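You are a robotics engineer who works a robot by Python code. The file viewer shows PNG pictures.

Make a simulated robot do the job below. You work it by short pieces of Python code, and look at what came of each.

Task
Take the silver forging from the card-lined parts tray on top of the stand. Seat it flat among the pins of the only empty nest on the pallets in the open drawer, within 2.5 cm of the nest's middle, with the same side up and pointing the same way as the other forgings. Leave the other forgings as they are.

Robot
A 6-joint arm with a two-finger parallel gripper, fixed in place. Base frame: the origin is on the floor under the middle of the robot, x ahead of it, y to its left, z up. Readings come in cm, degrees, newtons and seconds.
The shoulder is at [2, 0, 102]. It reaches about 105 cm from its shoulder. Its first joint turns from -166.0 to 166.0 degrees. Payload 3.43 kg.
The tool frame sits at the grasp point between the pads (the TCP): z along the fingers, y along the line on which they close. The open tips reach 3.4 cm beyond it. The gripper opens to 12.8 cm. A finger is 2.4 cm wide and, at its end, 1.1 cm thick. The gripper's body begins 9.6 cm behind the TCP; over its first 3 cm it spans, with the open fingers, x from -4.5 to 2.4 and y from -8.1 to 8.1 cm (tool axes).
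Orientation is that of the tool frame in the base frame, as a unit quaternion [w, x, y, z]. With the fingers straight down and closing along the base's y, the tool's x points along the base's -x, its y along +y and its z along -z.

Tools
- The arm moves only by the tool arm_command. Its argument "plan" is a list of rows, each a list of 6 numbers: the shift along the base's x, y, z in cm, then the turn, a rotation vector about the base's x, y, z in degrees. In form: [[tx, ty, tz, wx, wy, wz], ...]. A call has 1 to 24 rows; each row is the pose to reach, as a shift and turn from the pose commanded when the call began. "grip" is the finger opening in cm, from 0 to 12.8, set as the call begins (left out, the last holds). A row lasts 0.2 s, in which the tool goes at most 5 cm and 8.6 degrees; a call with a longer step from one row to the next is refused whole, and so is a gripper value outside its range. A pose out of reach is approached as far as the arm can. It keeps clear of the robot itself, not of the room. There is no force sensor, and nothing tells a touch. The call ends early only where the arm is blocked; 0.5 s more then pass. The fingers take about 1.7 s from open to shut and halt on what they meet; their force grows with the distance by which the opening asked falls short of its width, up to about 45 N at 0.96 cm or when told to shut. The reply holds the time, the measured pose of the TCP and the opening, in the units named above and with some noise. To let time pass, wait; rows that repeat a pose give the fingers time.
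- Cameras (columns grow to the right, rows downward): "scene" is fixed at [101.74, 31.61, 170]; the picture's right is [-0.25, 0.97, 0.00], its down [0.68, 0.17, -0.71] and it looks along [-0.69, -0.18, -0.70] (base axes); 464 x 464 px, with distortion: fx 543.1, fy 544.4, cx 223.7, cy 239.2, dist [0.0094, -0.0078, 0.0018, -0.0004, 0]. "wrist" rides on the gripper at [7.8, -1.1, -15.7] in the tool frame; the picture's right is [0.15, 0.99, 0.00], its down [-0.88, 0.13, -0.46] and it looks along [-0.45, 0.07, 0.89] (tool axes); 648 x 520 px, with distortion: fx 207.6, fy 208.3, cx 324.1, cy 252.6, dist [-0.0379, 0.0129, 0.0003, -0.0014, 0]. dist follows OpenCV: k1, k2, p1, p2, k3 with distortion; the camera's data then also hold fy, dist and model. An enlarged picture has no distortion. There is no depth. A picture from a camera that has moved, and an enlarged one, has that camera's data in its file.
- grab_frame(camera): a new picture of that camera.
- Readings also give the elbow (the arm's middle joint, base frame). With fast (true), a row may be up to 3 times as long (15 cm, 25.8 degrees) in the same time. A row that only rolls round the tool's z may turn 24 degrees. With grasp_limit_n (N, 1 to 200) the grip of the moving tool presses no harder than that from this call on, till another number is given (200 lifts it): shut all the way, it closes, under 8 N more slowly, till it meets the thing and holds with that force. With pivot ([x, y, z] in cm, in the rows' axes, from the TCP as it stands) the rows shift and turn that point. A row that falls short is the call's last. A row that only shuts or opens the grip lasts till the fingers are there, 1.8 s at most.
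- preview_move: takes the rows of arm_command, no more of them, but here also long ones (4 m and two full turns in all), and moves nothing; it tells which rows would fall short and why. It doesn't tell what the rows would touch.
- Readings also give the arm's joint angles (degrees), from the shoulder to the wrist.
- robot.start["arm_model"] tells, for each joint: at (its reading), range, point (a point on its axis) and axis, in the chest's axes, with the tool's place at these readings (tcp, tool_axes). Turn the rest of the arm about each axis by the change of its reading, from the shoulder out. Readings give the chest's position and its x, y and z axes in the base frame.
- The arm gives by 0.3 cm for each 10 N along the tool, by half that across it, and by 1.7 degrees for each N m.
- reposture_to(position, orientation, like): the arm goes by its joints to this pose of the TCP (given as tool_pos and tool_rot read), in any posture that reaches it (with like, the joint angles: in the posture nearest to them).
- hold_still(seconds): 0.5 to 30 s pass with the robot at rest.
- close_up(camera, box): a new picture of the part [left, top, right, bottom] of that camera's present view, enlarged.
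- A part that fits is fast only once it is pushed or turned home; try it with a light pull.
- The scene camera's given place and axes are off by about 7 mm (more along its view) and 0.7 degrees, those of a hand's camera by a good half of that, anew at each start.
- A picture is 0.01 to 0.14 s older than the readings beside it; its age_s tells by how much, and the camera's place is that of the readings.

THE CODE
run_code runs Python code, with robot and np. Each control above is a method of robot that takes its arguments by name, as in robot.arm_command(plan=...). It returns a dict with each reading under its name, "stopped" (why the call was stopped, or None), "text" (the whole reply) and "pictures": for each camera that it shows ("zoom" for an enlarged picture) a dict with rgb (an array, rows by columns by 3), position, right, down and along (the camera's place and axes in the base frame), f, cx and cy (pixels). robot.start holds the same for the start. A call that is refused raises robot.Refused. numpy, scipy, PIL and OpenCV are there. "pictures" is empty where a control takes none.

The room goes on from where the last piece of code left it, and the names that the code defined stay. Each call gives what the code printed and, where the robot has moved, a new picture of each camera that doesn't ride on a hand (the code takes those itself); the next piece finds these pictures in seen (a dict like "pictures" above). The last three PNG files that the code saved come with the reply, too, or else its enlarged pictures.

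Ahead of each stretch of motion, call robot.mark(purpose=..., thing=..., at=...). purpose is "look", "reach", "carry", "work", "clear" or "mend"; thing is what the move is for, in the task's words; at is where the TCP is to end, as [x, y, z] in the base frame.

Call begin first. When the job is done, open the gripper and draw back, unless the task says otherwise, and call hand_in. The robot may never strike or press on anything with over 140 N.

Request:
begin()

```text
The code runs in /workdir/runs/start0.
t: 0.0
tool_pos: [44.77, -11.59, 122.19]
tool_rot: [0.0, -0.001, 1.0, -0.001]
width: 12.81
joint angles: [15.1, 0.4, 0.0, 87.3, -0.1, 92.1, -15.1]
elbow: [6.19, -1.16, 141.92]
chest position: [0.04, 0.05, 101.89]
chest axes: [[1.0, 0.0004, -0.0002], [-0.0004, 1.0, 0.0], [0.0002, 0.0, 1.0]]
at 0 s; pictures: scene
```

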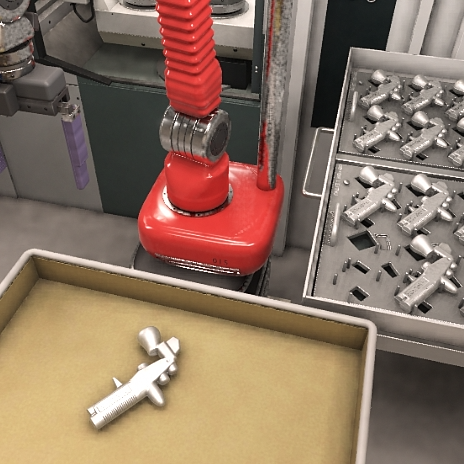

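```python
import numpy as np, cv2
from PIL import Image
s=robot.start
print({k:v for k,v in s.items() if k not in('pictures',)})
for k,v in s['pictures'].items():
    print(k,{a:b for a,b in v.items() if a!='rgb'})
w=robot.grab_frame(camera='wrist')
print(w['text'])
W0=w['pictures']['wrist']
print({a:b for a,b in W0.items() if a!='rgb'})
Image.fromarray(W0['rgb']).resize((1296,1040),Image.LANCZOS).save('w0.png')
z=robot.close_up(camera='scene',box=[60,300,220,460])
Z0=z['pictures']['zoom']
print({a:b for a,b in Z0.items() if a!='rgb'},Z0['rgb'].shape)
Image.fromarray(Z0['rgb']).save('z0.png')
z=robot.close_up(camera='scene',box=[294,150,464,320])
Z1=z['pictures']['zoom']
Image.fromarray(Z1['rgb']).save('z1.png')
```

```text
{'stopped': None, 'text': 't: 0.0\ntool_pos: [44.77, -11.59, 122.19]\ntool_rot: [0.0, -0.001, 1.0, -0.001]\nwidth: 12.81\njoint angles: [15.1, 0.4, 0.0, 87.3, -0.1, 92.1, -15.1]\nelbow: [6.19, -1.16, 141.92]\nchest position: [0.04, 0.05, 101.89]\nchest axes: [[1.0, 0.0004, -0.0002], [-0.0004, 1.0, 0.0], [0.0002, 0.0, 1.0]]', 't': 0.0, 'tool_pos': [44.77, -11.59, 122.19], 'tool_rot': [0.0, -0.001, 1.0, -0.001], 'width': 12.81, 'joint angles': [15.1, 0.4, 0.0, 87.3, -0.1, 92.1, -15.1], 'elbow': [6.19, -1.16, 141.92], 'chest position': [0.04, 0.05, 101.89], 'chest axes': [[1.0, 0.0004, -0.0002], [-0.0004, 1.0, 0.0], [0.0002, 0.0, 1.0]], 'arm_model': {'at': [15.1, 0.43, 0.0, 87.34, -0.06, 92.08, -15.14], 'range': [[-164.0, 164.0], [-84.0, 118.0], [0.0, 0.0], [2.0, 147.0], [-164.0, 164.0], [-115.0, 115.0], [-172.0, 172.0]], 'point': [[1.98, 0.0, -17.35], [1.98, 0.0, 0.15], [2.06, -0.02, 12.1], [6.12, -1.12, 39.96], [18.36, -4.43, 44.46], [44.71, -11.54, 45.54], [44.73, -11.55, 38.54]], 'axis': [[0.0002, 0.0, -1.0], [0.2606, 0.9655, 0.0001], [0.0, 0.0, 0.0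], [0.2606, 0.9655, 0.0001], [0.9647, -0.2604, 0.0393], [0.2606, 0.9654, -0.001], [0.0026, -0.0017, -1.0]], 'slides': [False, False, False, False, False, False, False], 'tcp': [44.77, -11.58, 20.44], 'tool_axes': [[-1.0, -0.0006, -0.0026], [-0.0006, 1.0, -0.0017], [0.0026, -0.0017, -1.0]]}}
scene {'position': array([101.74,  31.61, 170.  ]), 'right': array([-0.2479,  0.9688,  0.    ]), 'down': array([ 0.6781,  0.1735, -0.7142]), 'along': array([-0.6919, -0.177 , -0.7   ]), 'f': 543.1, 'cx': 223.7, 'cy': 239.2, 'fy': 544.4, 'dist': array([ 0.0094, -0.0078,  0.0018, -0.0004,  0.    ]), 'model': 'radial', 'age_s': 0.089}
wrist {'position': array([ 37.05, -12.63, 137.73]), 'right': array([-0.1483,  0.989 , -0.0015]), 'down': array([0.8788, 0.1324, 0.4583]), 'along': array([ 0.4535,  0.0667, -0.8888]), 'f': 207.6, 'cx': 324.1, 'cy': 252.6, 'fy': 208.3, 'dist': array([-0.0379,  0.0129,  0.0003, -0.0014,  0.    ]), 'model': 'radial', 'age_s': 0.068}
taken
{'position': array([ 37.05, -12.63, 137.73]), 'right': array([-0.1483,  0.989 , -0.0015]), 'down': array([0.8788, 0.1324, 0.4583]), 'along': array([ 0.4535,  0.0667, -0.8888]), 'f': 207.6, 'cx': 324.1, 'cy': 252.6, 'fy': 208.3, 'dist': array([-0.0379,  0.0129,  0.0003, -0.0014,  0.    ]), 'model': 'radial', 'age_s': 0.068}
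{'position': array([101.74,  31.61, 170.  ]), 'right': array([-0.2479,  0.9688,  0.    ]), 'down': array([ 0.6781,  0.1735, -0.7142]), 'along': array([-0.6919, -0.177 , -0.7   ]), 'f': 1577.4, 'cx': 474.6, 'cy': -174.7, 'age_s': 0.089} (464, 464, 3)
at 0 s; pictures: w0.png, z0.png, z1.png
```

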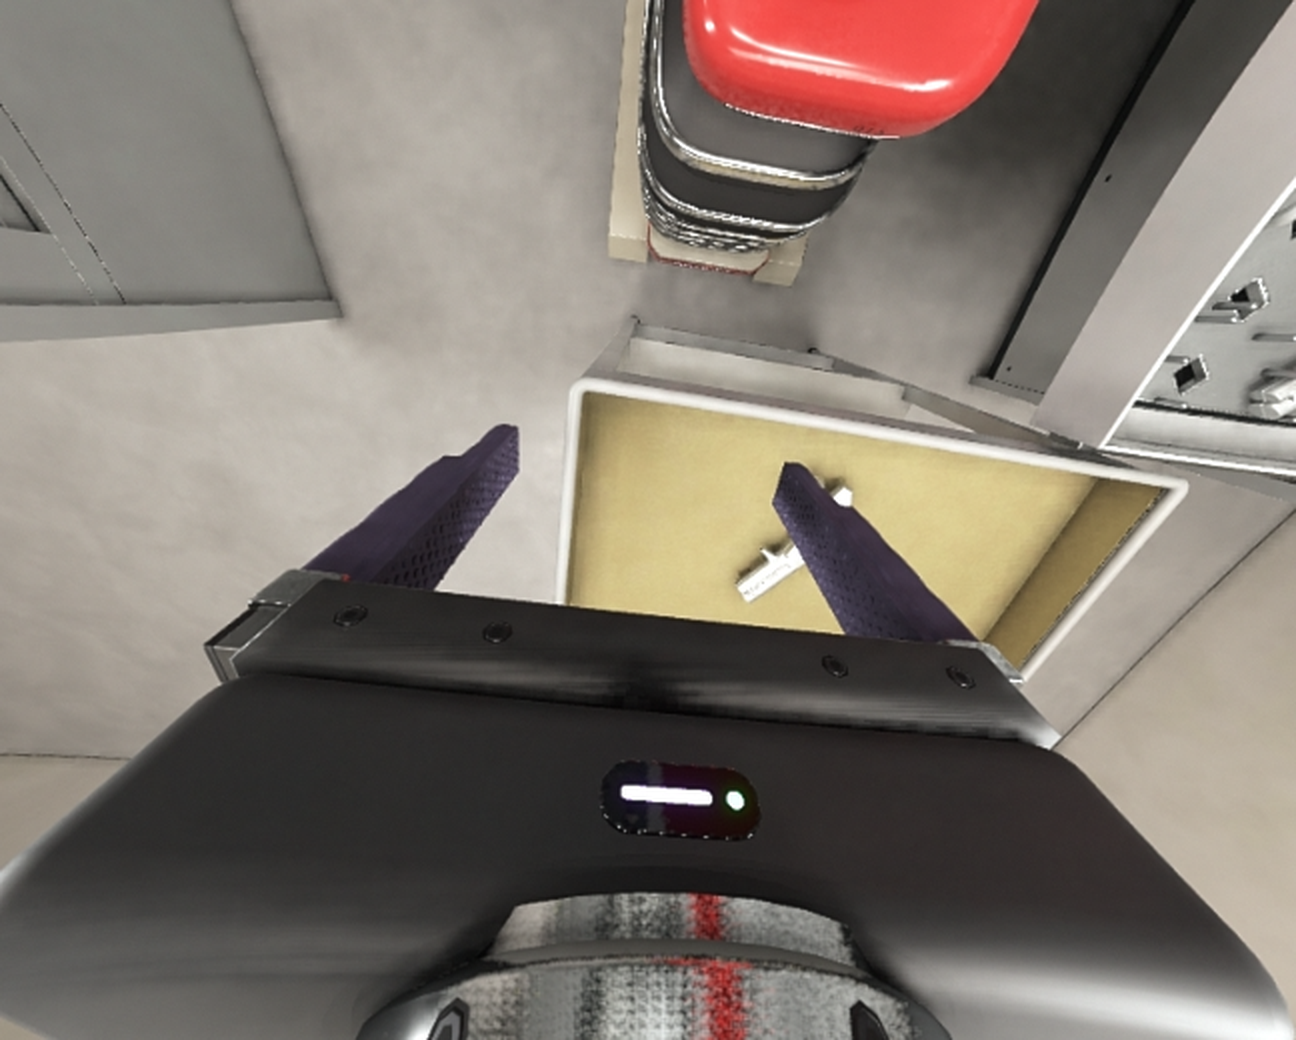

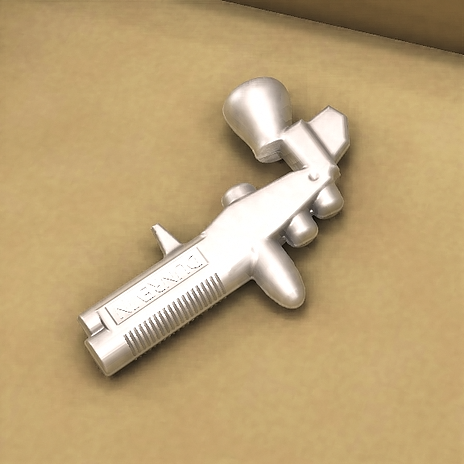

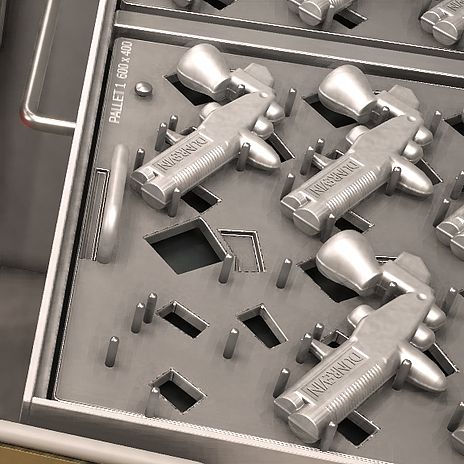

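```python
def zoom(cam,box,name=None,scale=2):
    z=robot.close_up(camera=cam,box=list(box))['pictures']['zoom']
    if name:
        im=Image.fromarray(z['rgb']); im=im.resize((im.width*scale,im.height*scale),Image.BICUBIC); im.save(name)
    return z
ZA=zoom('scene',[80,320,195,435],'za.png')
ZB=zoom('scene',[315,205,425,315],'zb.png')
ZC=zoom('wrist',[330,170,648,350],'zc.png')
print(ZC['rgb'].shape,{a:b for a,b in ZC.items() if a!='rgb'})
```

```text
(520, 648, 3) {'position': array([ 37.05, -12.63, 137.73]), 'right': array([-0.1483,  0.989 , -0.0015]), 'down': array([0.8788, 0.1324, 0.4583]), 'along': array([ 0.4535,  0.0667, -0.8888]), 'f': 414.5, 'cx': -11.8, 'cy': 244.7, 'age_s': 0.068}
at 0 s; pictures: za.png, zb.png, zc.png
```

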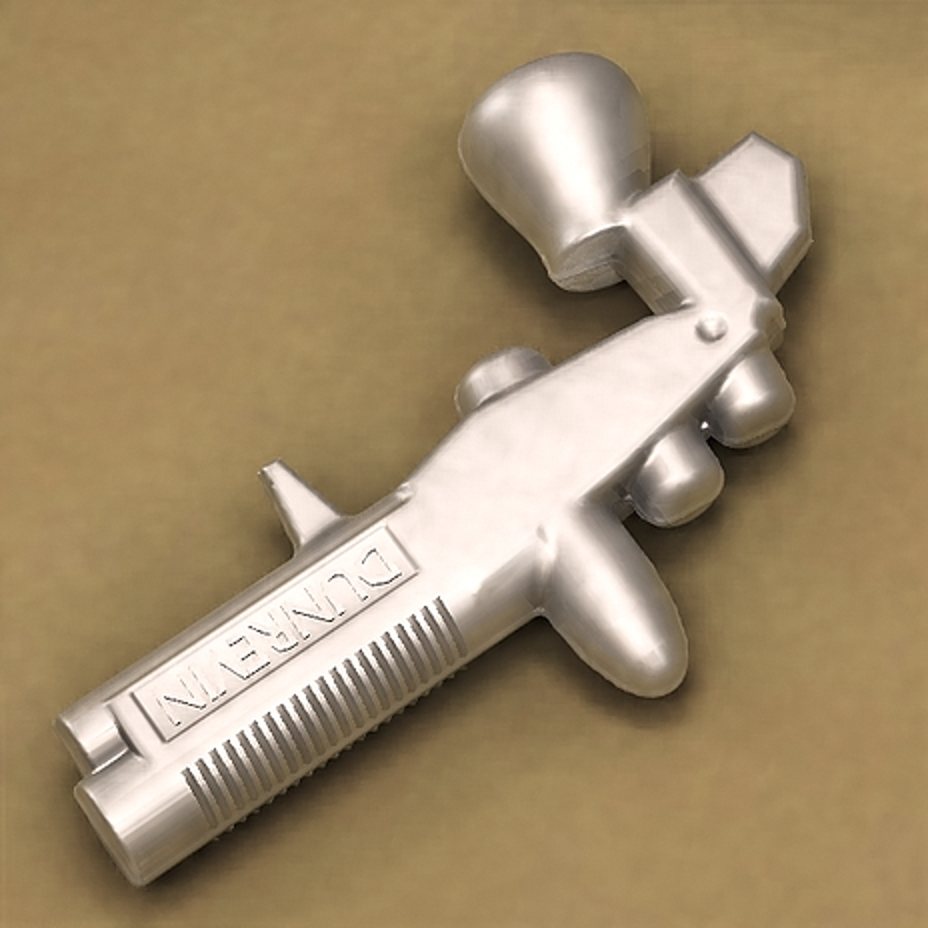

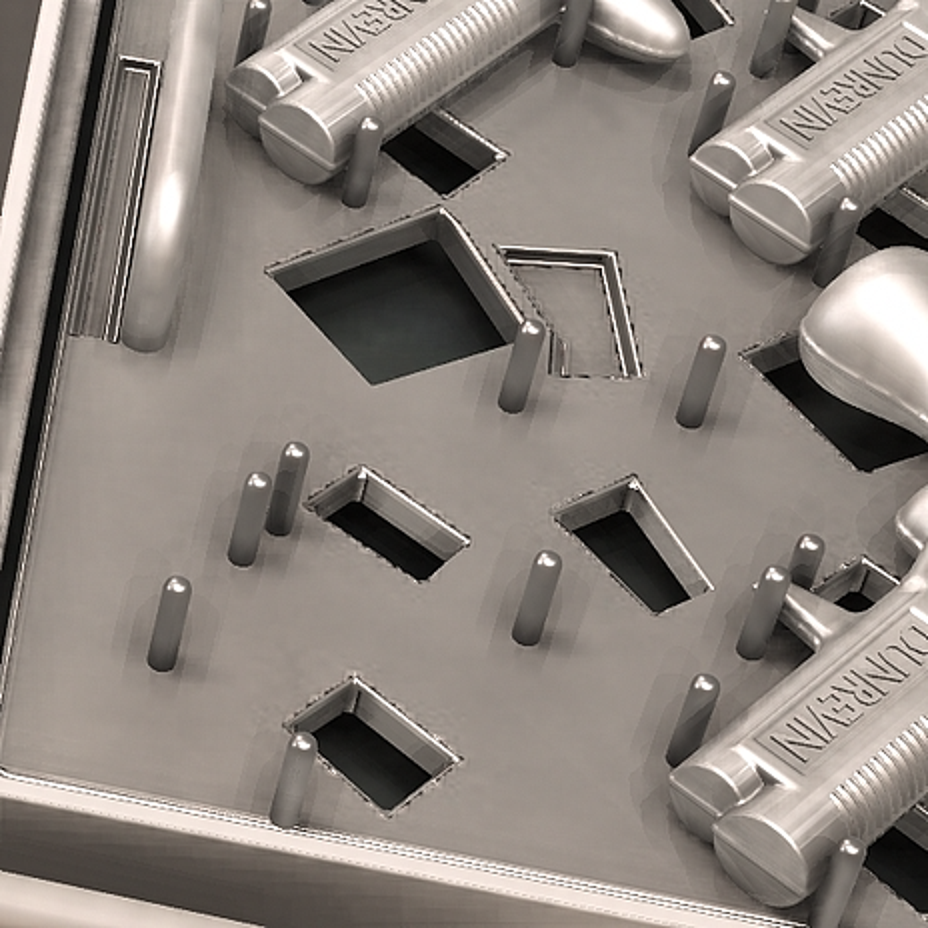

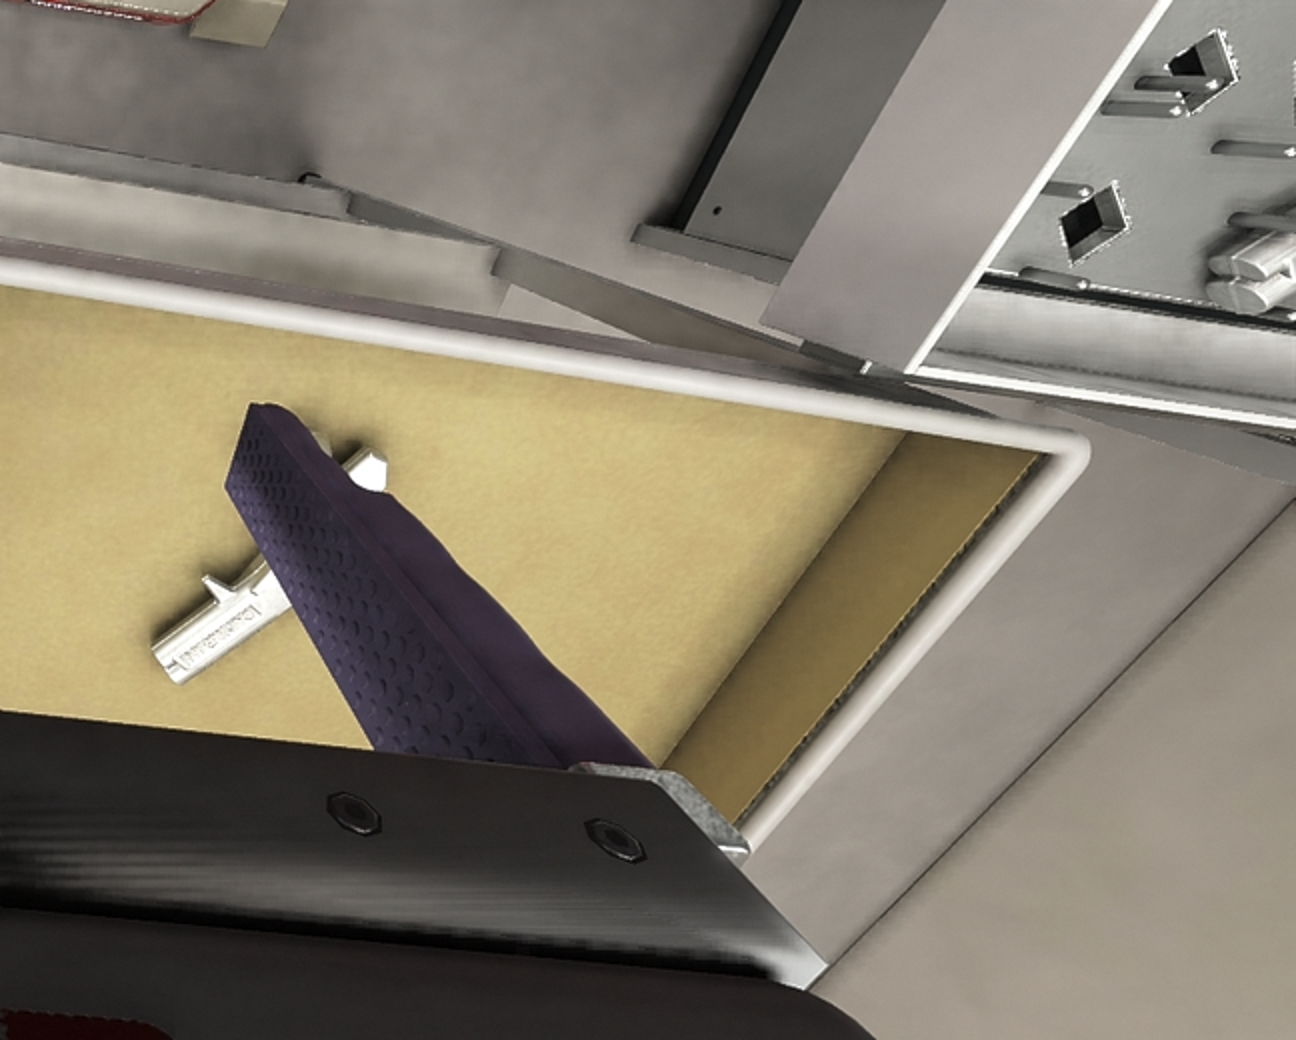

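```python
def ray(P,u,v,sc=1):
    u=(u+0.5)/sc-0.5; v=(v+0.5)/sc-0.5
    fy=P.get('fy',P['f'])
    if 'dist' in P and P['dist'] is not None:
        K=np.array([[P['f'],0,P['cx']],[0,fy,P['cy']],[0,0,1]])
        x,y=cv2.undistortPoints(np.array([[[u,v]]],float),K,np.array(P['dist'],float))[0,0]
    else:
        x=(u-P['cx'])/P['f']; y=(v-P['cy'])/fy
    d=np.array(P['along'])+x*np.array(P['right'])+y*np.array(P['down'])
    return np.array(P['position'],float),d/np.linalg.norm(d)
def tri(*rays):
    A=np.zeros((3,3));b=np.zeros(3)
    for o,d in rays:
        M=np.eye(3)-np.outer(d,d);A+=M;b+=M@o
    p=np.linalg.solve(A,b)
    return p,[round(float(np.linalg.norm(np.cross(p-o,d))),2) for o,d in rays]
def onz(P,u,v,z,sc=1):
    o,d=ray(P,u,v,sc); return o+d*(z-o[2])/d[2]
def proj(P,p,sc=1):
    q=np.array(p,float)-P['position']
    x=q@P['right']/(q@P['along']); y=q@P['down']/(q@P['along'])
    fy=P.get('fy',P['f'])
    if 'dist' in P:
        k1,k2,p1,p2,k3=P['dist']; r2=x*x+y*y; rad=1+k1*r2+k2*r2*r2+k3*r2**3
        x,y=x*rad+2*p1*x*y+p2*(r2+2*x*x), y*rad+p1*(r2+2*y*y)+2*p2*x*y
    return np.array([(P['f']*x+P['cx']+.5)*sc-.5,(fy*y+P['cy']+.5)*sc-.5])
np.set_printoptions(precision=2,suppress=True)
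for n,a,b in [('A',(176,583),(1085,191)),('B',(257,480),(1180,110)),('C',(295,450),(1214,84)),('D',(302,742),(1082,284)),('E',(547,558),(1290,152)),('Bb',(243,558),(1108,108)),('Cb',(281,526),(1141,83)),('Eb',(527,636),(1218,148))]:
    print(n,*tri(ray(ZB,*a,2),ray(ZC,*b,2)))
for n,a,b in [('trig',(270,466),(206,578)),('head',(755,135),(367,449)),('head2',(797,160),(385,458)),('lab',(133,692),(178,655)),('lab2',(417,572),(262,615))]:
    print(n,*tri(ray(ZA,*a,2),ray(ZC,*b,2)))
S0=robot.start['pictures']['scene']
print('tray corner',*tri(ray(S0,372,325),ray(ZC,1078,445,2)))
print('tray corner',*tri(ray(S0,30,252),ray(W0,578,385,2)))
print('drawer corner',*tri(ray(S0,304,298),ray(ZC,910,372,2)))
```

```text
A [35.16 35.05 99.7 ] [0.49, 0.49]
B [31.77 36.41 99.74] [0.54, 0.54]
C [30.68 37.1  99.7 ] [0.51, 0.51]
D [38.78 37.96 99.66] [0.5, 0.5]
E [32.48 42.44 99.67] [0.51, 0.51]
Bb [31.78 36.49 97.28] [0.51, 0.51]
Cb [30.66 37.18 97.28] [0.49, 0.49]
Eb [32.53 42.51 97.32] [0.54, 0.54]
trig [62.22  4.44 96.34] [0.45, 0.45]
head [52.68 10.9  96.36] [0.35, 0.35]
head2 [53.05 11.97 96.44] [0.41, 0.41]
lab [67.56  4.05 96.97] [0.4, 0.4]
lab2 [63.92  8.19 96.96] [0.48, 0.48]
tray corner [ 45.7   41.65 101.04] [0.55, 0.55]
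tray corner [ 45.18 -17.9  101.14] [0.26, 0.26]
drawer corner [ 43.46  30.57 101.63] [0.55, 0.55]
at 0 s; pictures: none, as the robot has not moved
```

```python
from PIL import ImageDraw
def projN(P,pts):
    q=pts-np.array(P['position'])
    zz=q@P['along']; x=q@P['right']/zz; y=q@P['down']/zz
    fy=P.get('fy',P['f'])
    if 'dist' in P:
        k1,k2,p1,p2,k3=P['dist']; r2=x*x+y*y; rad=1+k1*r2+k2*r2*r2+k3*r2**3
        x,y=x*rad+2*p1*x*y+p2*(r2+2*x*x), y*rad+p1*(r2+2*y*y)+2*p2*x*y
    return P['f']*x+P['cx'],fy*y+P['cy']
def ortho(P,x0,x1,y0,y1,z,ppc=40,name=None,grid=True):
    # columns: +y ; rows: +x
    ys=y0+np.arange(int((y1-y0)*ppc))/ppc; xs=x0+np.arange(int((x1-x0)*ppc))/ppc
    Y,X=np.meshgrid(ys,xs); pts=np.stack([X,Y,np.full_like(X,z)],-1)
    u,v=projN(P,pts)
    im=cv2.remap(P['rgb'],u.astype(np.float32),v.astype(np.float32),cv2.INTER_CUBIC)
    I=Image.fromarray(im)
    if grid:
        d=ImageDraw.Draw(I)
        for x in range(int(np.ceil(x0)),int(x1)+1):
            for y in range(int(np.ceil(y0)),int(y1)+1):
                c=((y-y0)*ppc,(x-x0)*ppc); d.ellipse([c[0]-1,c[1]-1,c[0]+1,c[1]+1],fill=(255,0,0))
            d.text((0,(x-x0)*ppc-5),str(x),fill=(0,255,255))
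        for y in range(int(np.ceil(y0)),int(y1)+1): d.text(((y-y0)*ppc-5,0),str(y),fill=(0,255,255))
    if name: I.save(name)
    return I
ZD=zoom('scene',[324,190,464,330],'zd.png')
ortho(ZA,50,72,-2,16,96.5,45,'o1.png')
ortho(ZD,18,44,30,58,97.3,38,'o2.png');
```

```text
at 0 s; pictures: zd.png, o1.png, o2.png
```

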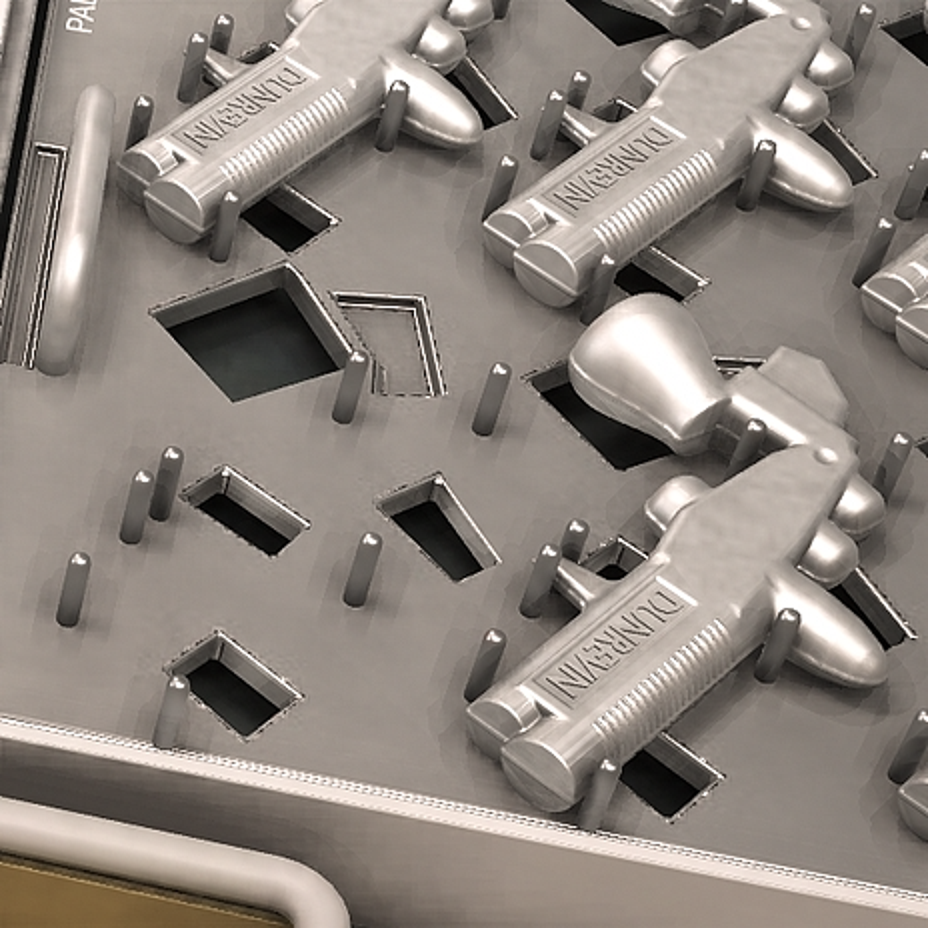

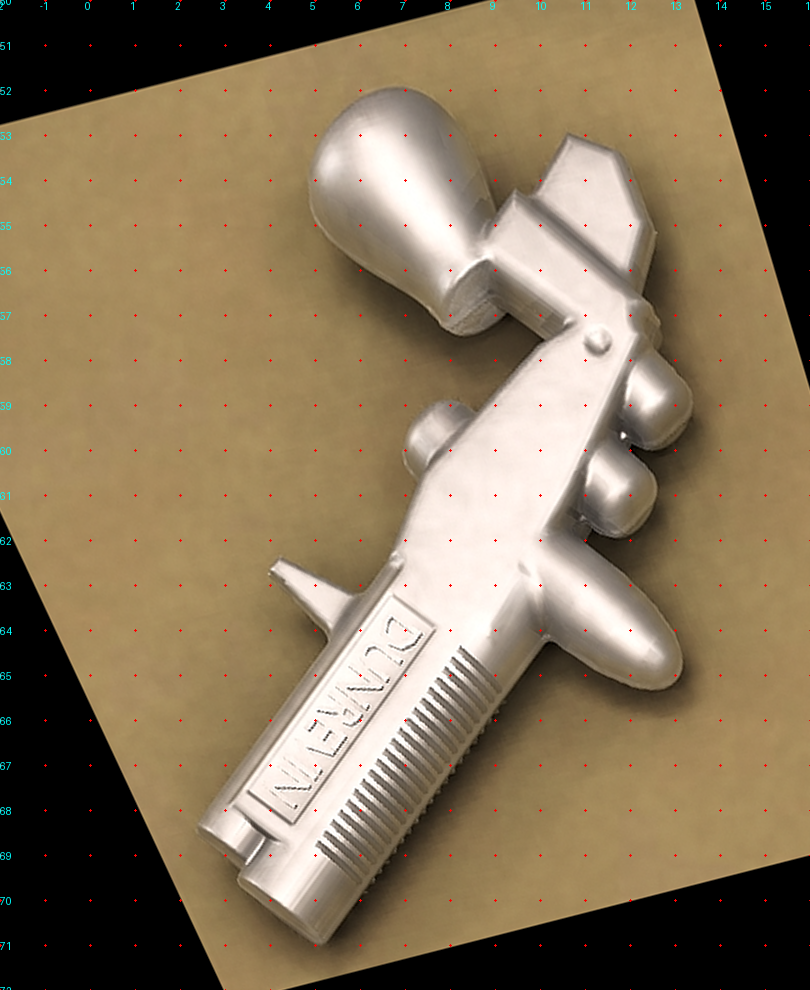

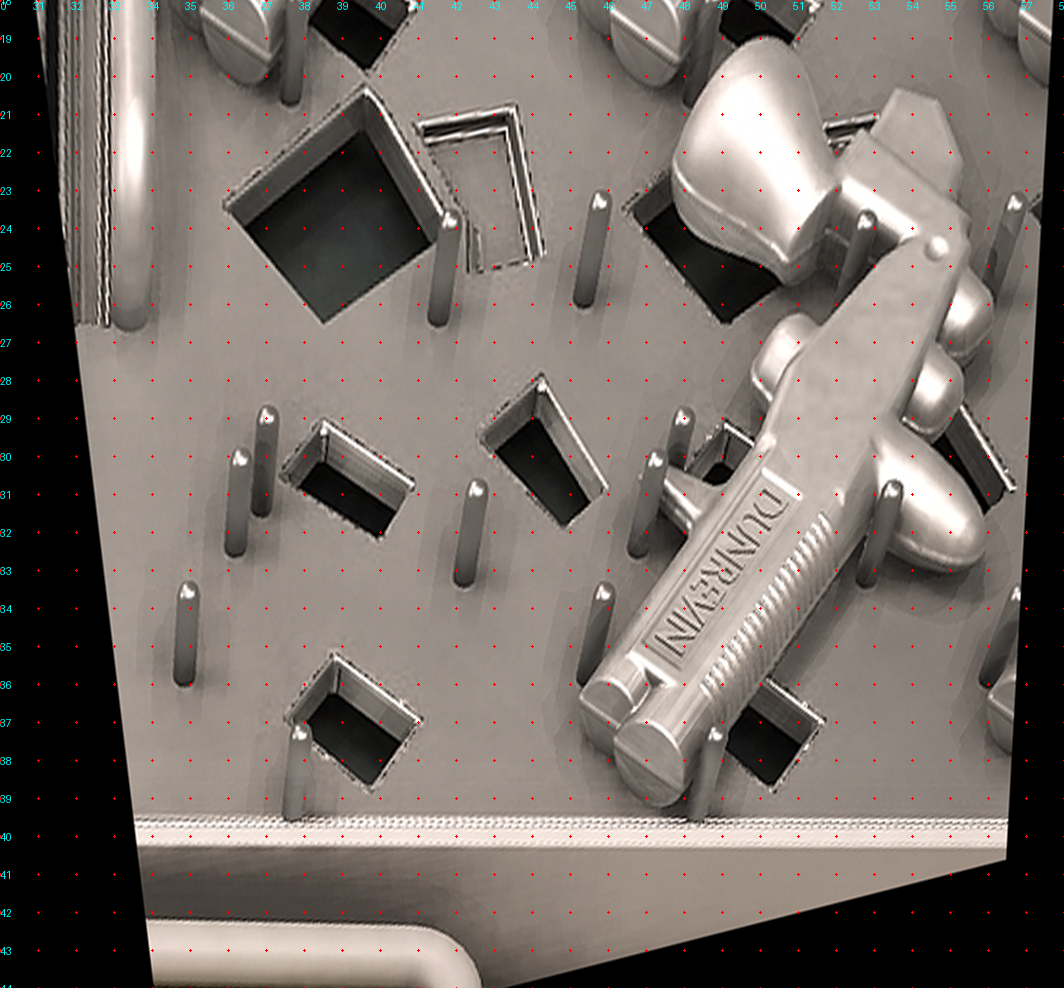

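```python
from scipy.spatial.transform import Rotation as Rot
from scipy.interpolate import CubicSpline
R_DOWN=Rot.from_quat([0,1,0,0])
def q2R(q): return Rot.from_quat([q[1],q[2],q[3],q[0]])
cmd={'p':np.array(robot.start['tool_pos'],float),'R':q2R(robot.start['tool_rot'])}
def Ryaw(a): return Rot.from_euler('z',a,degrees=True)*R_DOWN
def make_rows(pts,R1,n,rot_span=(0,1)):
    P=np.vstack([cmd['p']]+[np.array(p,float) for p in pts])
    s=np.r_[0,np.cumsum(np.linalg.norm(np.diff(P,axis=0),axis=1))]
    if s[-1]<1e-6: s=np.linspace(0,1,len(P))
    s=s/s[-1]
    from scipy.interpolate import PchipInterpolator
    f=PchipInterpolator(s,P,axis=0)
    rv=(R1*cmd['R'].inv()).as_rotvec(degrees=True)
    rows=[]
    for i in range(1,n+1):
        t=i/n; e=0.5*(t*t*(3-2*t))+0.5*(t-np.sin(2*np.pi*t)/(2*np.pi))*0+0.5*t*t*(3-2*t)
        k=np.clip((e-rot_span[0])/(rot_span[1]-rot_span[0]),0,1)
        rows.append(list(f(e)-cmd['p'])+list(rv*k))
    return np.array(rows)
def run_rows(rows,**kw):
    r=robot.arm_command(plan=[[float(x) for x in a] for a in rows],**kw)
    cmd['p']=cmd['p']+np.array(rows[-1][:3]); cmd['R']=Rot.from_rotvec(rows[-1][3:],degrees=True)*cmd['R']
    print(r['text']); print('cmd',cmd['p'],'stopped',r['stopped'])
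    return r
def go(pts,R1,n,rot_span=(0,1),**kw):
    return run_rows(make_rows(pts,R1,n,rot_span),**kw)
def wrist(name=None,scale=2):
    g=robot.grab_frame(camera='wrist'); P=g['pictures']['wrist']
    if name: Image.fromarray(P['rgb']).resize((648*scale,520*scale),Image.BICUBIC).save(name)
    return P
rows=make_rows([[62.5,8.3,109]],Ryaw(-37),11)
print(rows, np.linalg.norm(np.diff(np.vstack([np.zeros(6),rows])[:,:3],axis=0),axis=1))
print(robot.preview_move(plan=rows.tolist())['text'])
robot.mark(purpose='reach',thing='silver forging in the parts tray',at=[62.5,8.3,109])
r1=run_rows(rows,grip=9.0)
W1=wrist('w1.png')
print({a:b for a,b in W1.items() if a!='rgb'})
```

```text
[[  0.41   0.46  -0.31   0.    -0.    -0.86]
 [  1.55   1.73  -1.15   0.01  -0.    -3.23]
 [  3.24   3.63  -2.41   0.02  -0.01  -6.78]
 [  5.33   5.98  -3.96   0.03  -0.01 -11.15]
 [  7.66   8.59  -5.7    0.05  -0.02 -16.03]
 [ 10.07  11.3   -7.49   0.06  -0.02 -21.08]
 [ 12.4   13.91  -9.23   0.08  -0.03 -25.96]
 [ 14.49  16.26 -10.78   0.09  -0.03 -30.34]
 [ 16.18  18.16 -12.04   0.1   -0.03 -33.88]
 [ 17.32  19.43 -12.88   0.11  -0.04 -36.25]
 [ 17.73  19.89 -13.19   0.11  -0.04 -37.11]] [0.69 1.9  2.84 3.51 3.91 4.04 3.91 3.51 2.84 1.9  0.69]
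every row is in reach
t: 3.4
tool_pos: [62.58, 8.26, 108.94]
tool_rot: [0.001, 0.316, 0.949, 0.001]
width: 9.0
joint angles: [-7.7, 25.2, 0.0, 73.4, 0.0, 81.2, 44.5]
elbow: [22.28, 2.75, 136.52]
joints allow a turn about the tool's z of: [120.0, -210.0]
chest position: [0.06, 0.05, 101.89]
chest axes: [[1.0, 0.0003, -0.0004], [-0.0003, 1.0, 0.0], [0.0004, 0.0, 1.0]]
cmd [ 62.5   8.3 109. ] stopped None
{'position': array([ 55.67,  11.91, 124.7 ]), 'right': array([0.47, 0.88, 0.  ]), 'down': array([ 0.78, -0.42,  0.46]), 'along': array([ 0.4 , -0.22, -0.89]), 'f': 207.6, 'cx': 324.1, 'cy': 252.6, 'fy': 208.3, 'dist': array([-0.04,  0.01,  0.  , -0.  ,  0.  ]), 'model': 'radial', 'age_s': 0.089}
at 3 s; pictures: scene, w1.png
```

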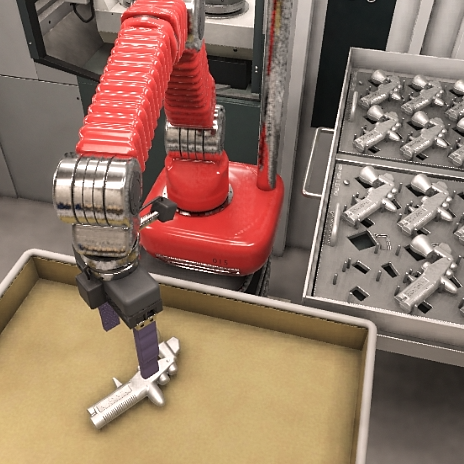

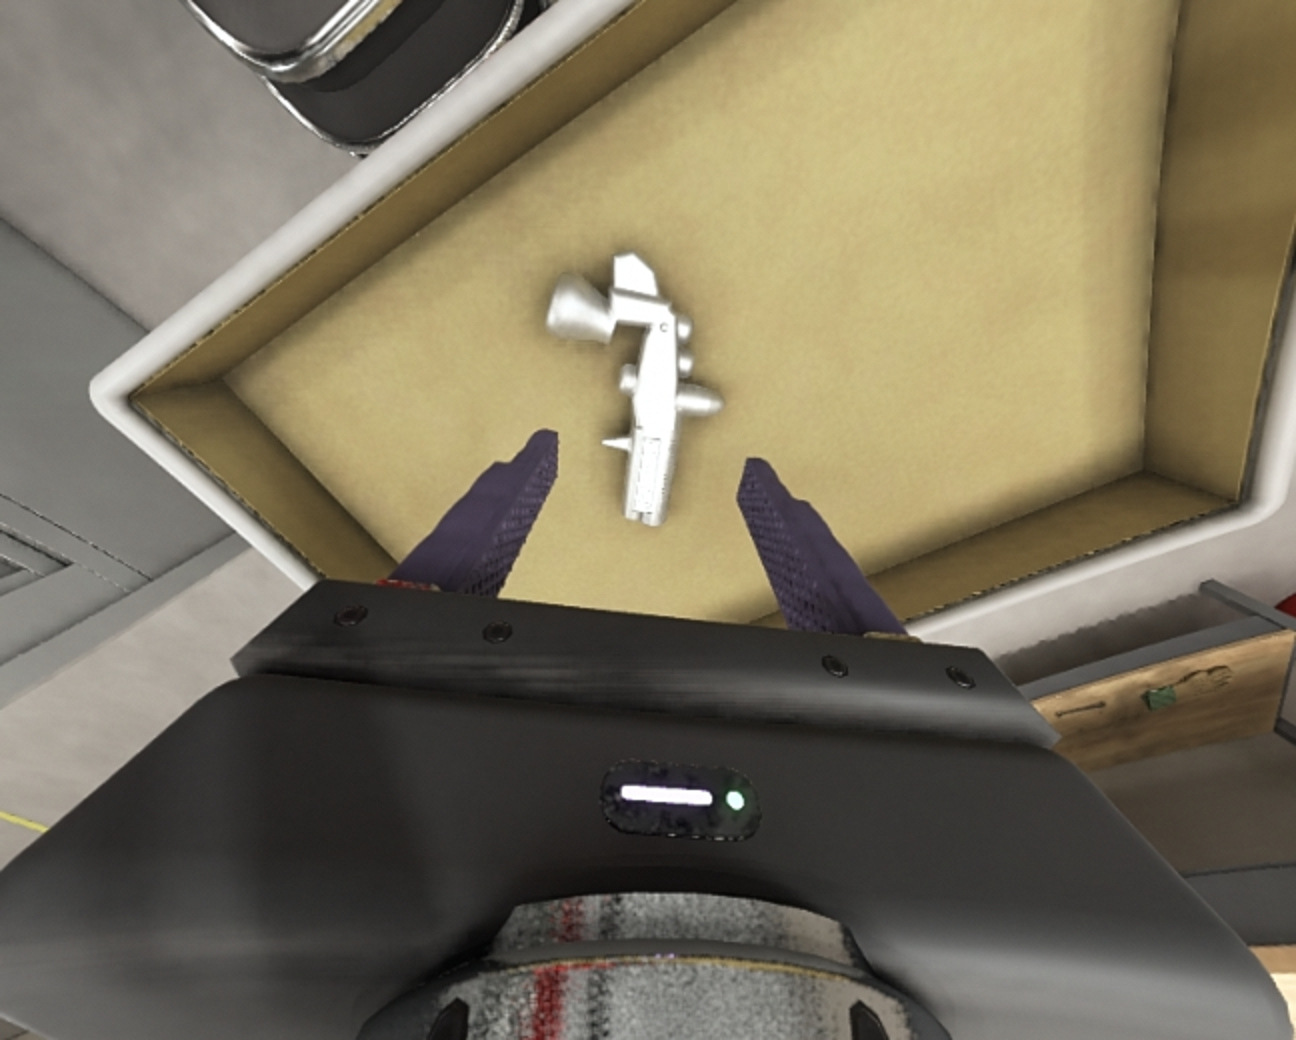

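```python
ZW1=zoom('wrist',[230,115,417,270],'zw1.png')
ZS1=zoom('scene',[80,290,200,410],'zs1.png')
ZS1b=zoom('scene',[60,190,200,330])
ortho(ZW1,50,72,-2,16,96.5,45,'o3.png');
```

```text
at 3 s; pictures: zw1.png, zs1.png, o3.png
```

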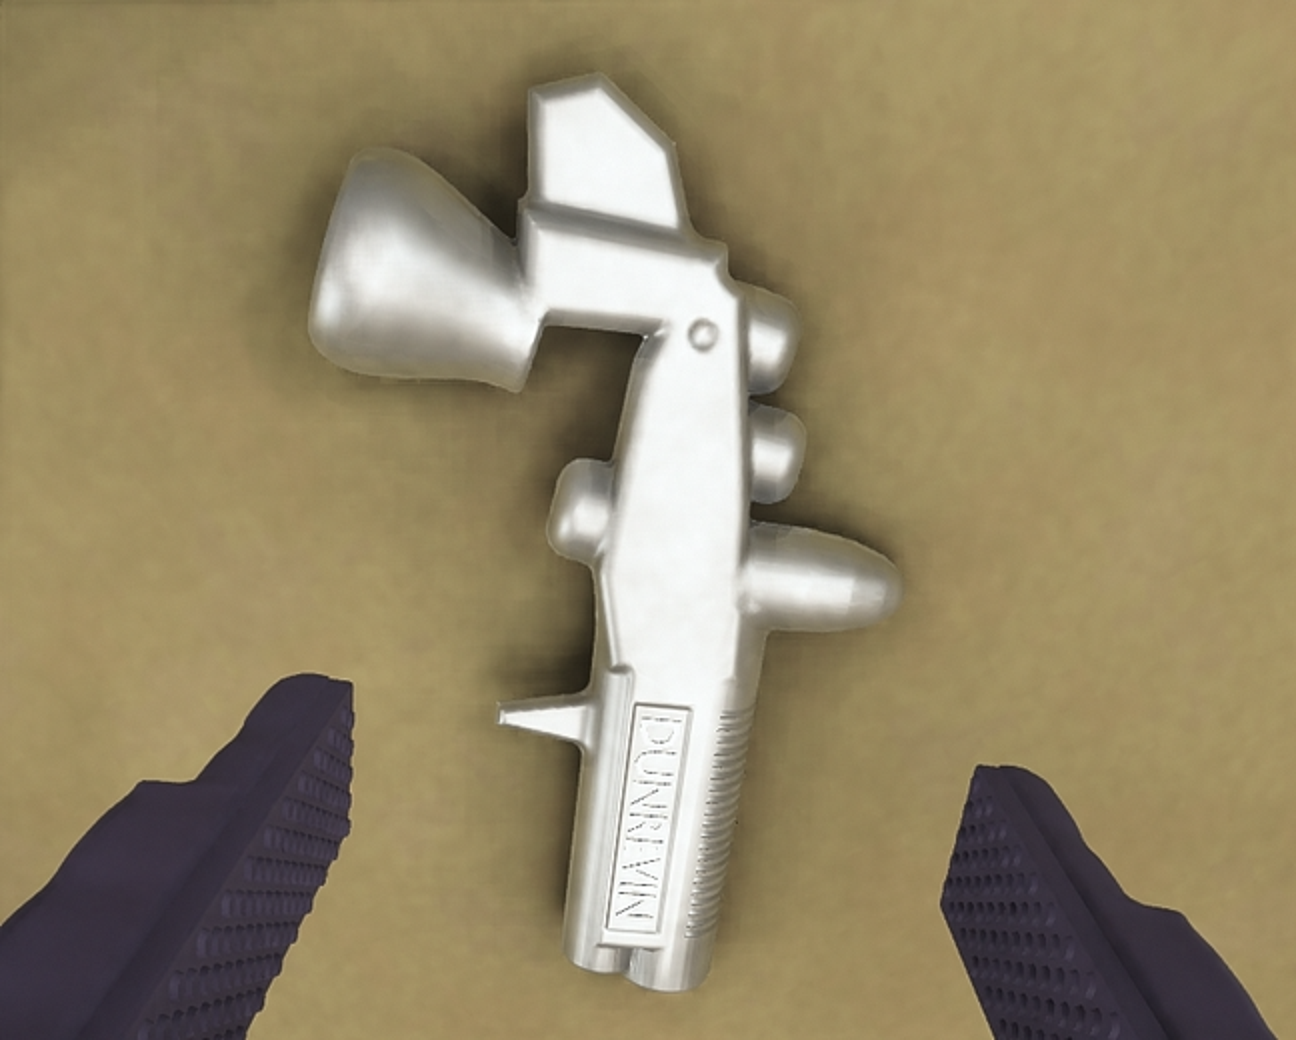

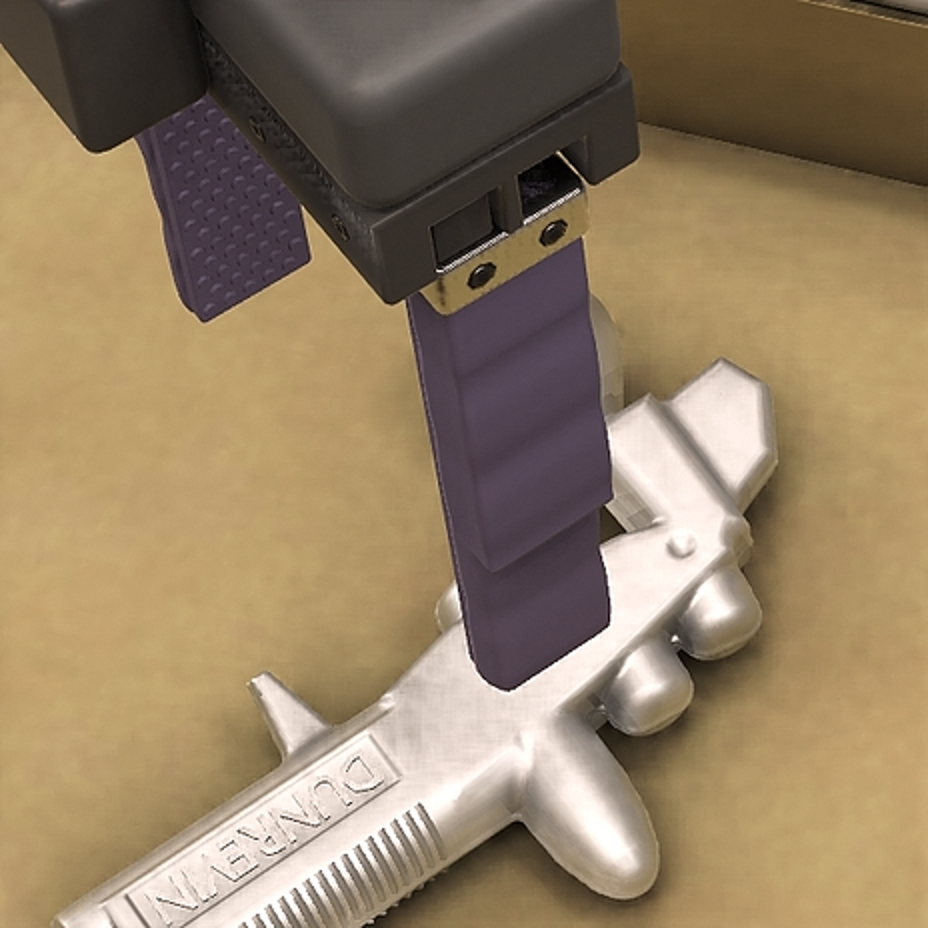

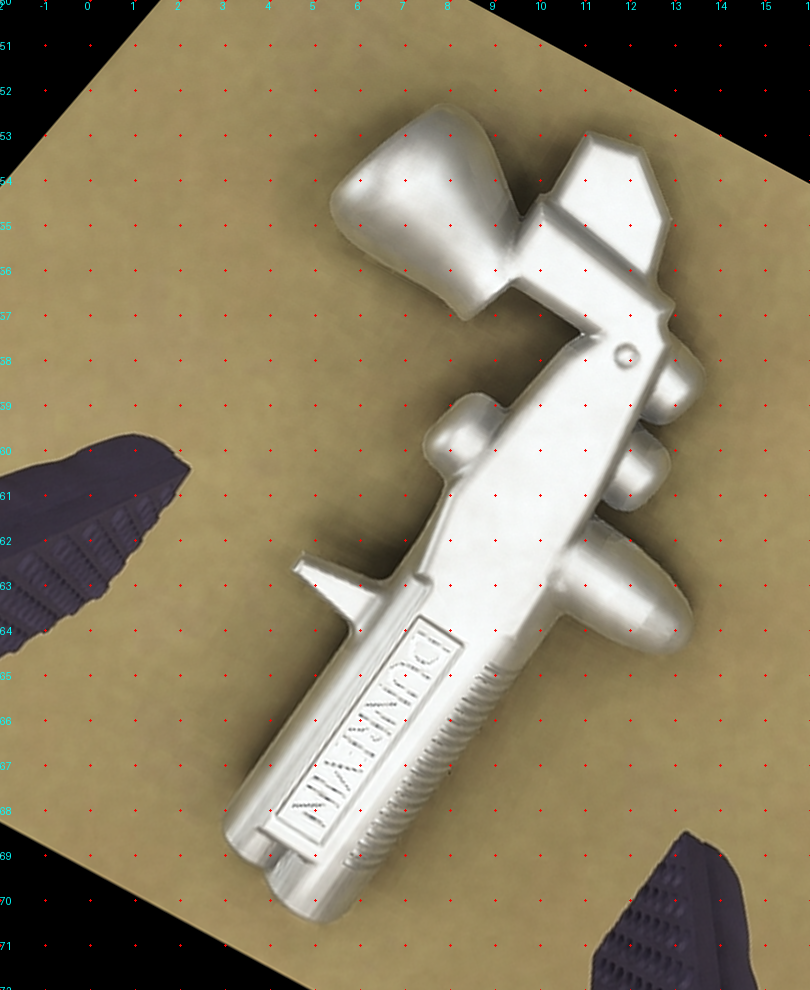

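```python
from scipy.optimize import least_squares
def show(P,box,name,sc=2,k=6):
    l,t,r,b=[int(x/sc) for x in box]
    im=Image.fromarray(P['rgb']).crop((l,t,r,b)); im=im.resize((im.width*k,im.height*k),Image.BICUBIC); im.save(name)
ZW1a=zoom('wrist',[270,195,378,270],'a.png')
ZW1b=zoom('wrist',[268,120,376,206],'b.png')
show(ZC,[120,400,420,720],'c.png')
```

```text
at 3 s; pictures: a.png, b.png, c.png
```

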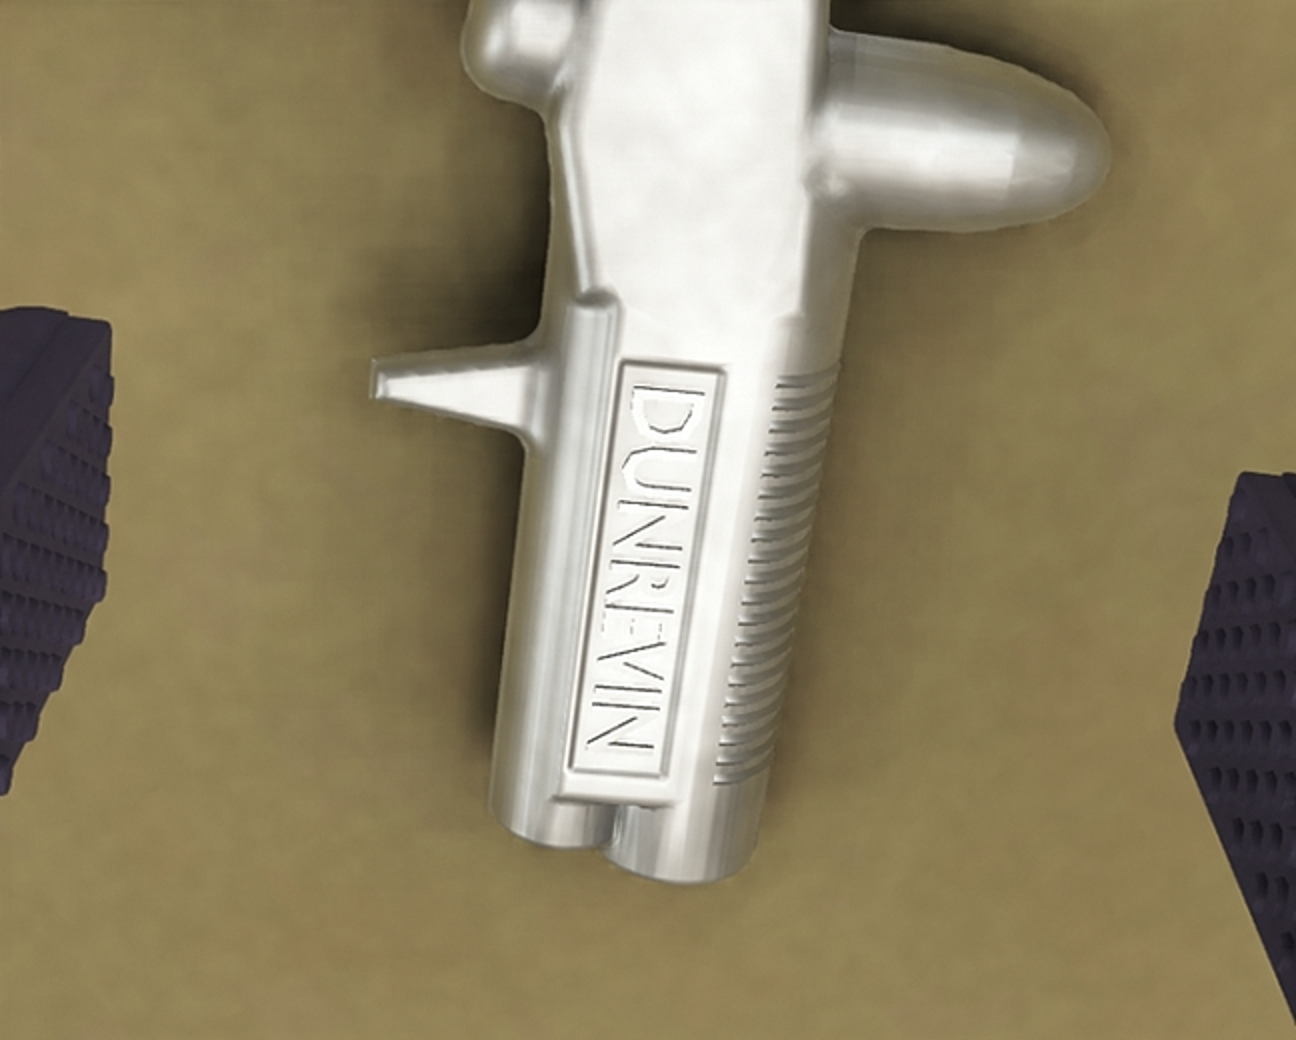

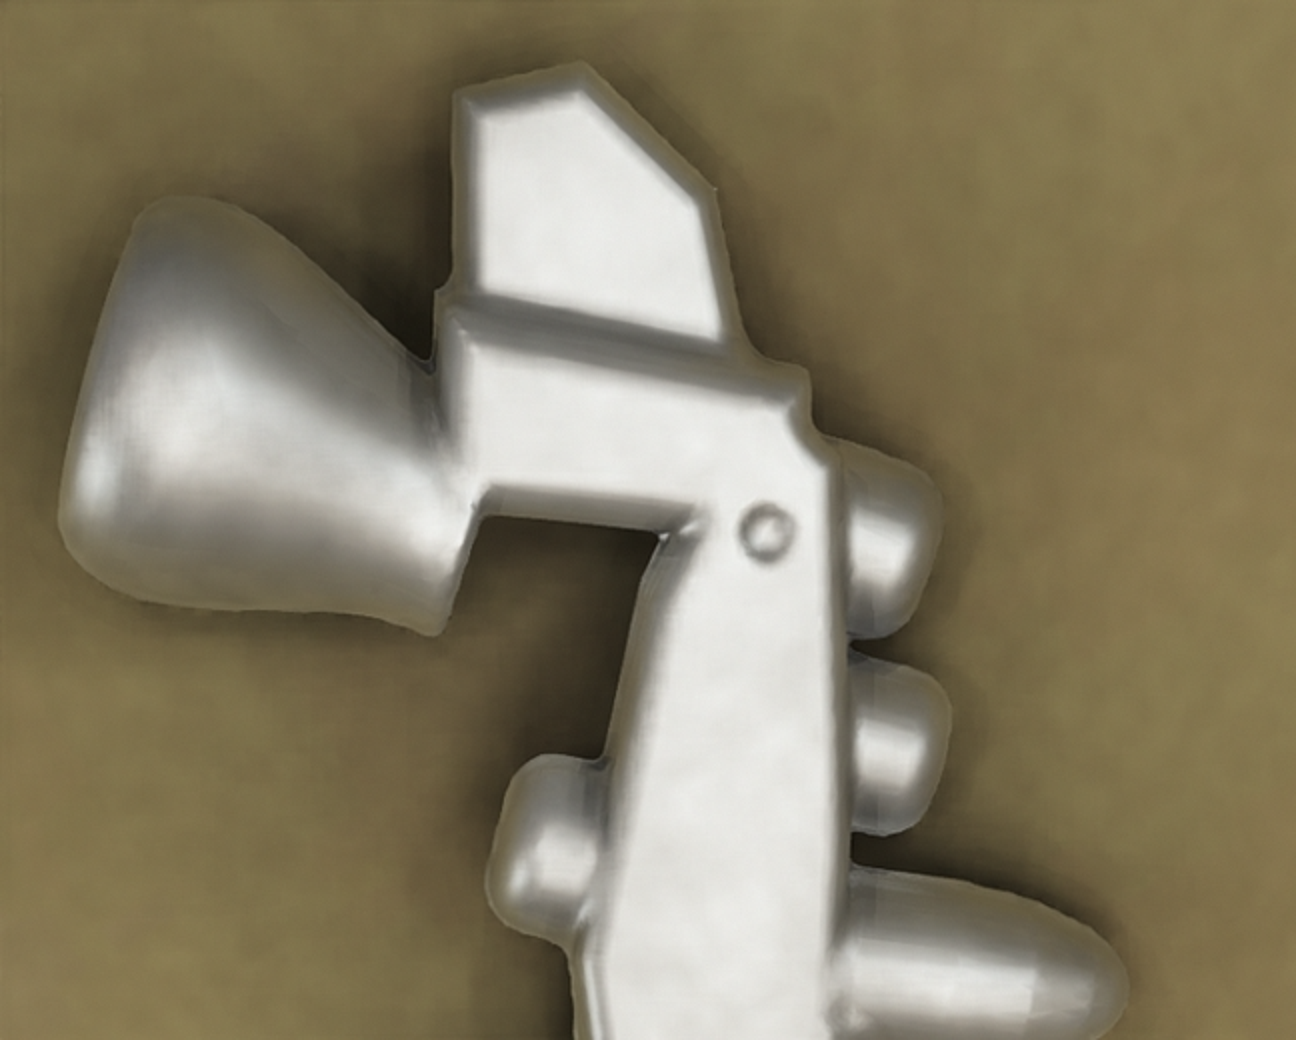

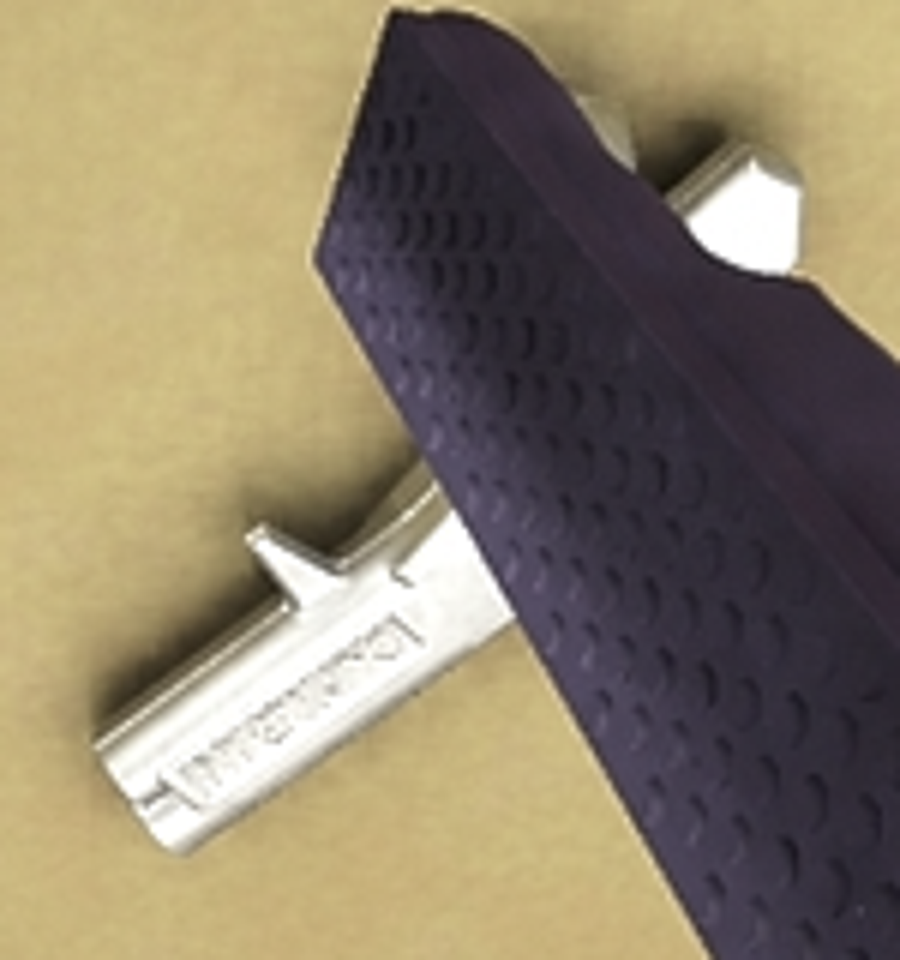

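```python
ZS1c=zoom('scene',[0,230,90,320],'a.png')
ZW1c=zoom('wrist',[35,150,143,236],'b.png')
show(W0,[540,360,680,480],'c.png',k=12)
```

```text
at 3 s; pictures: a.png, b.png, c.png
```

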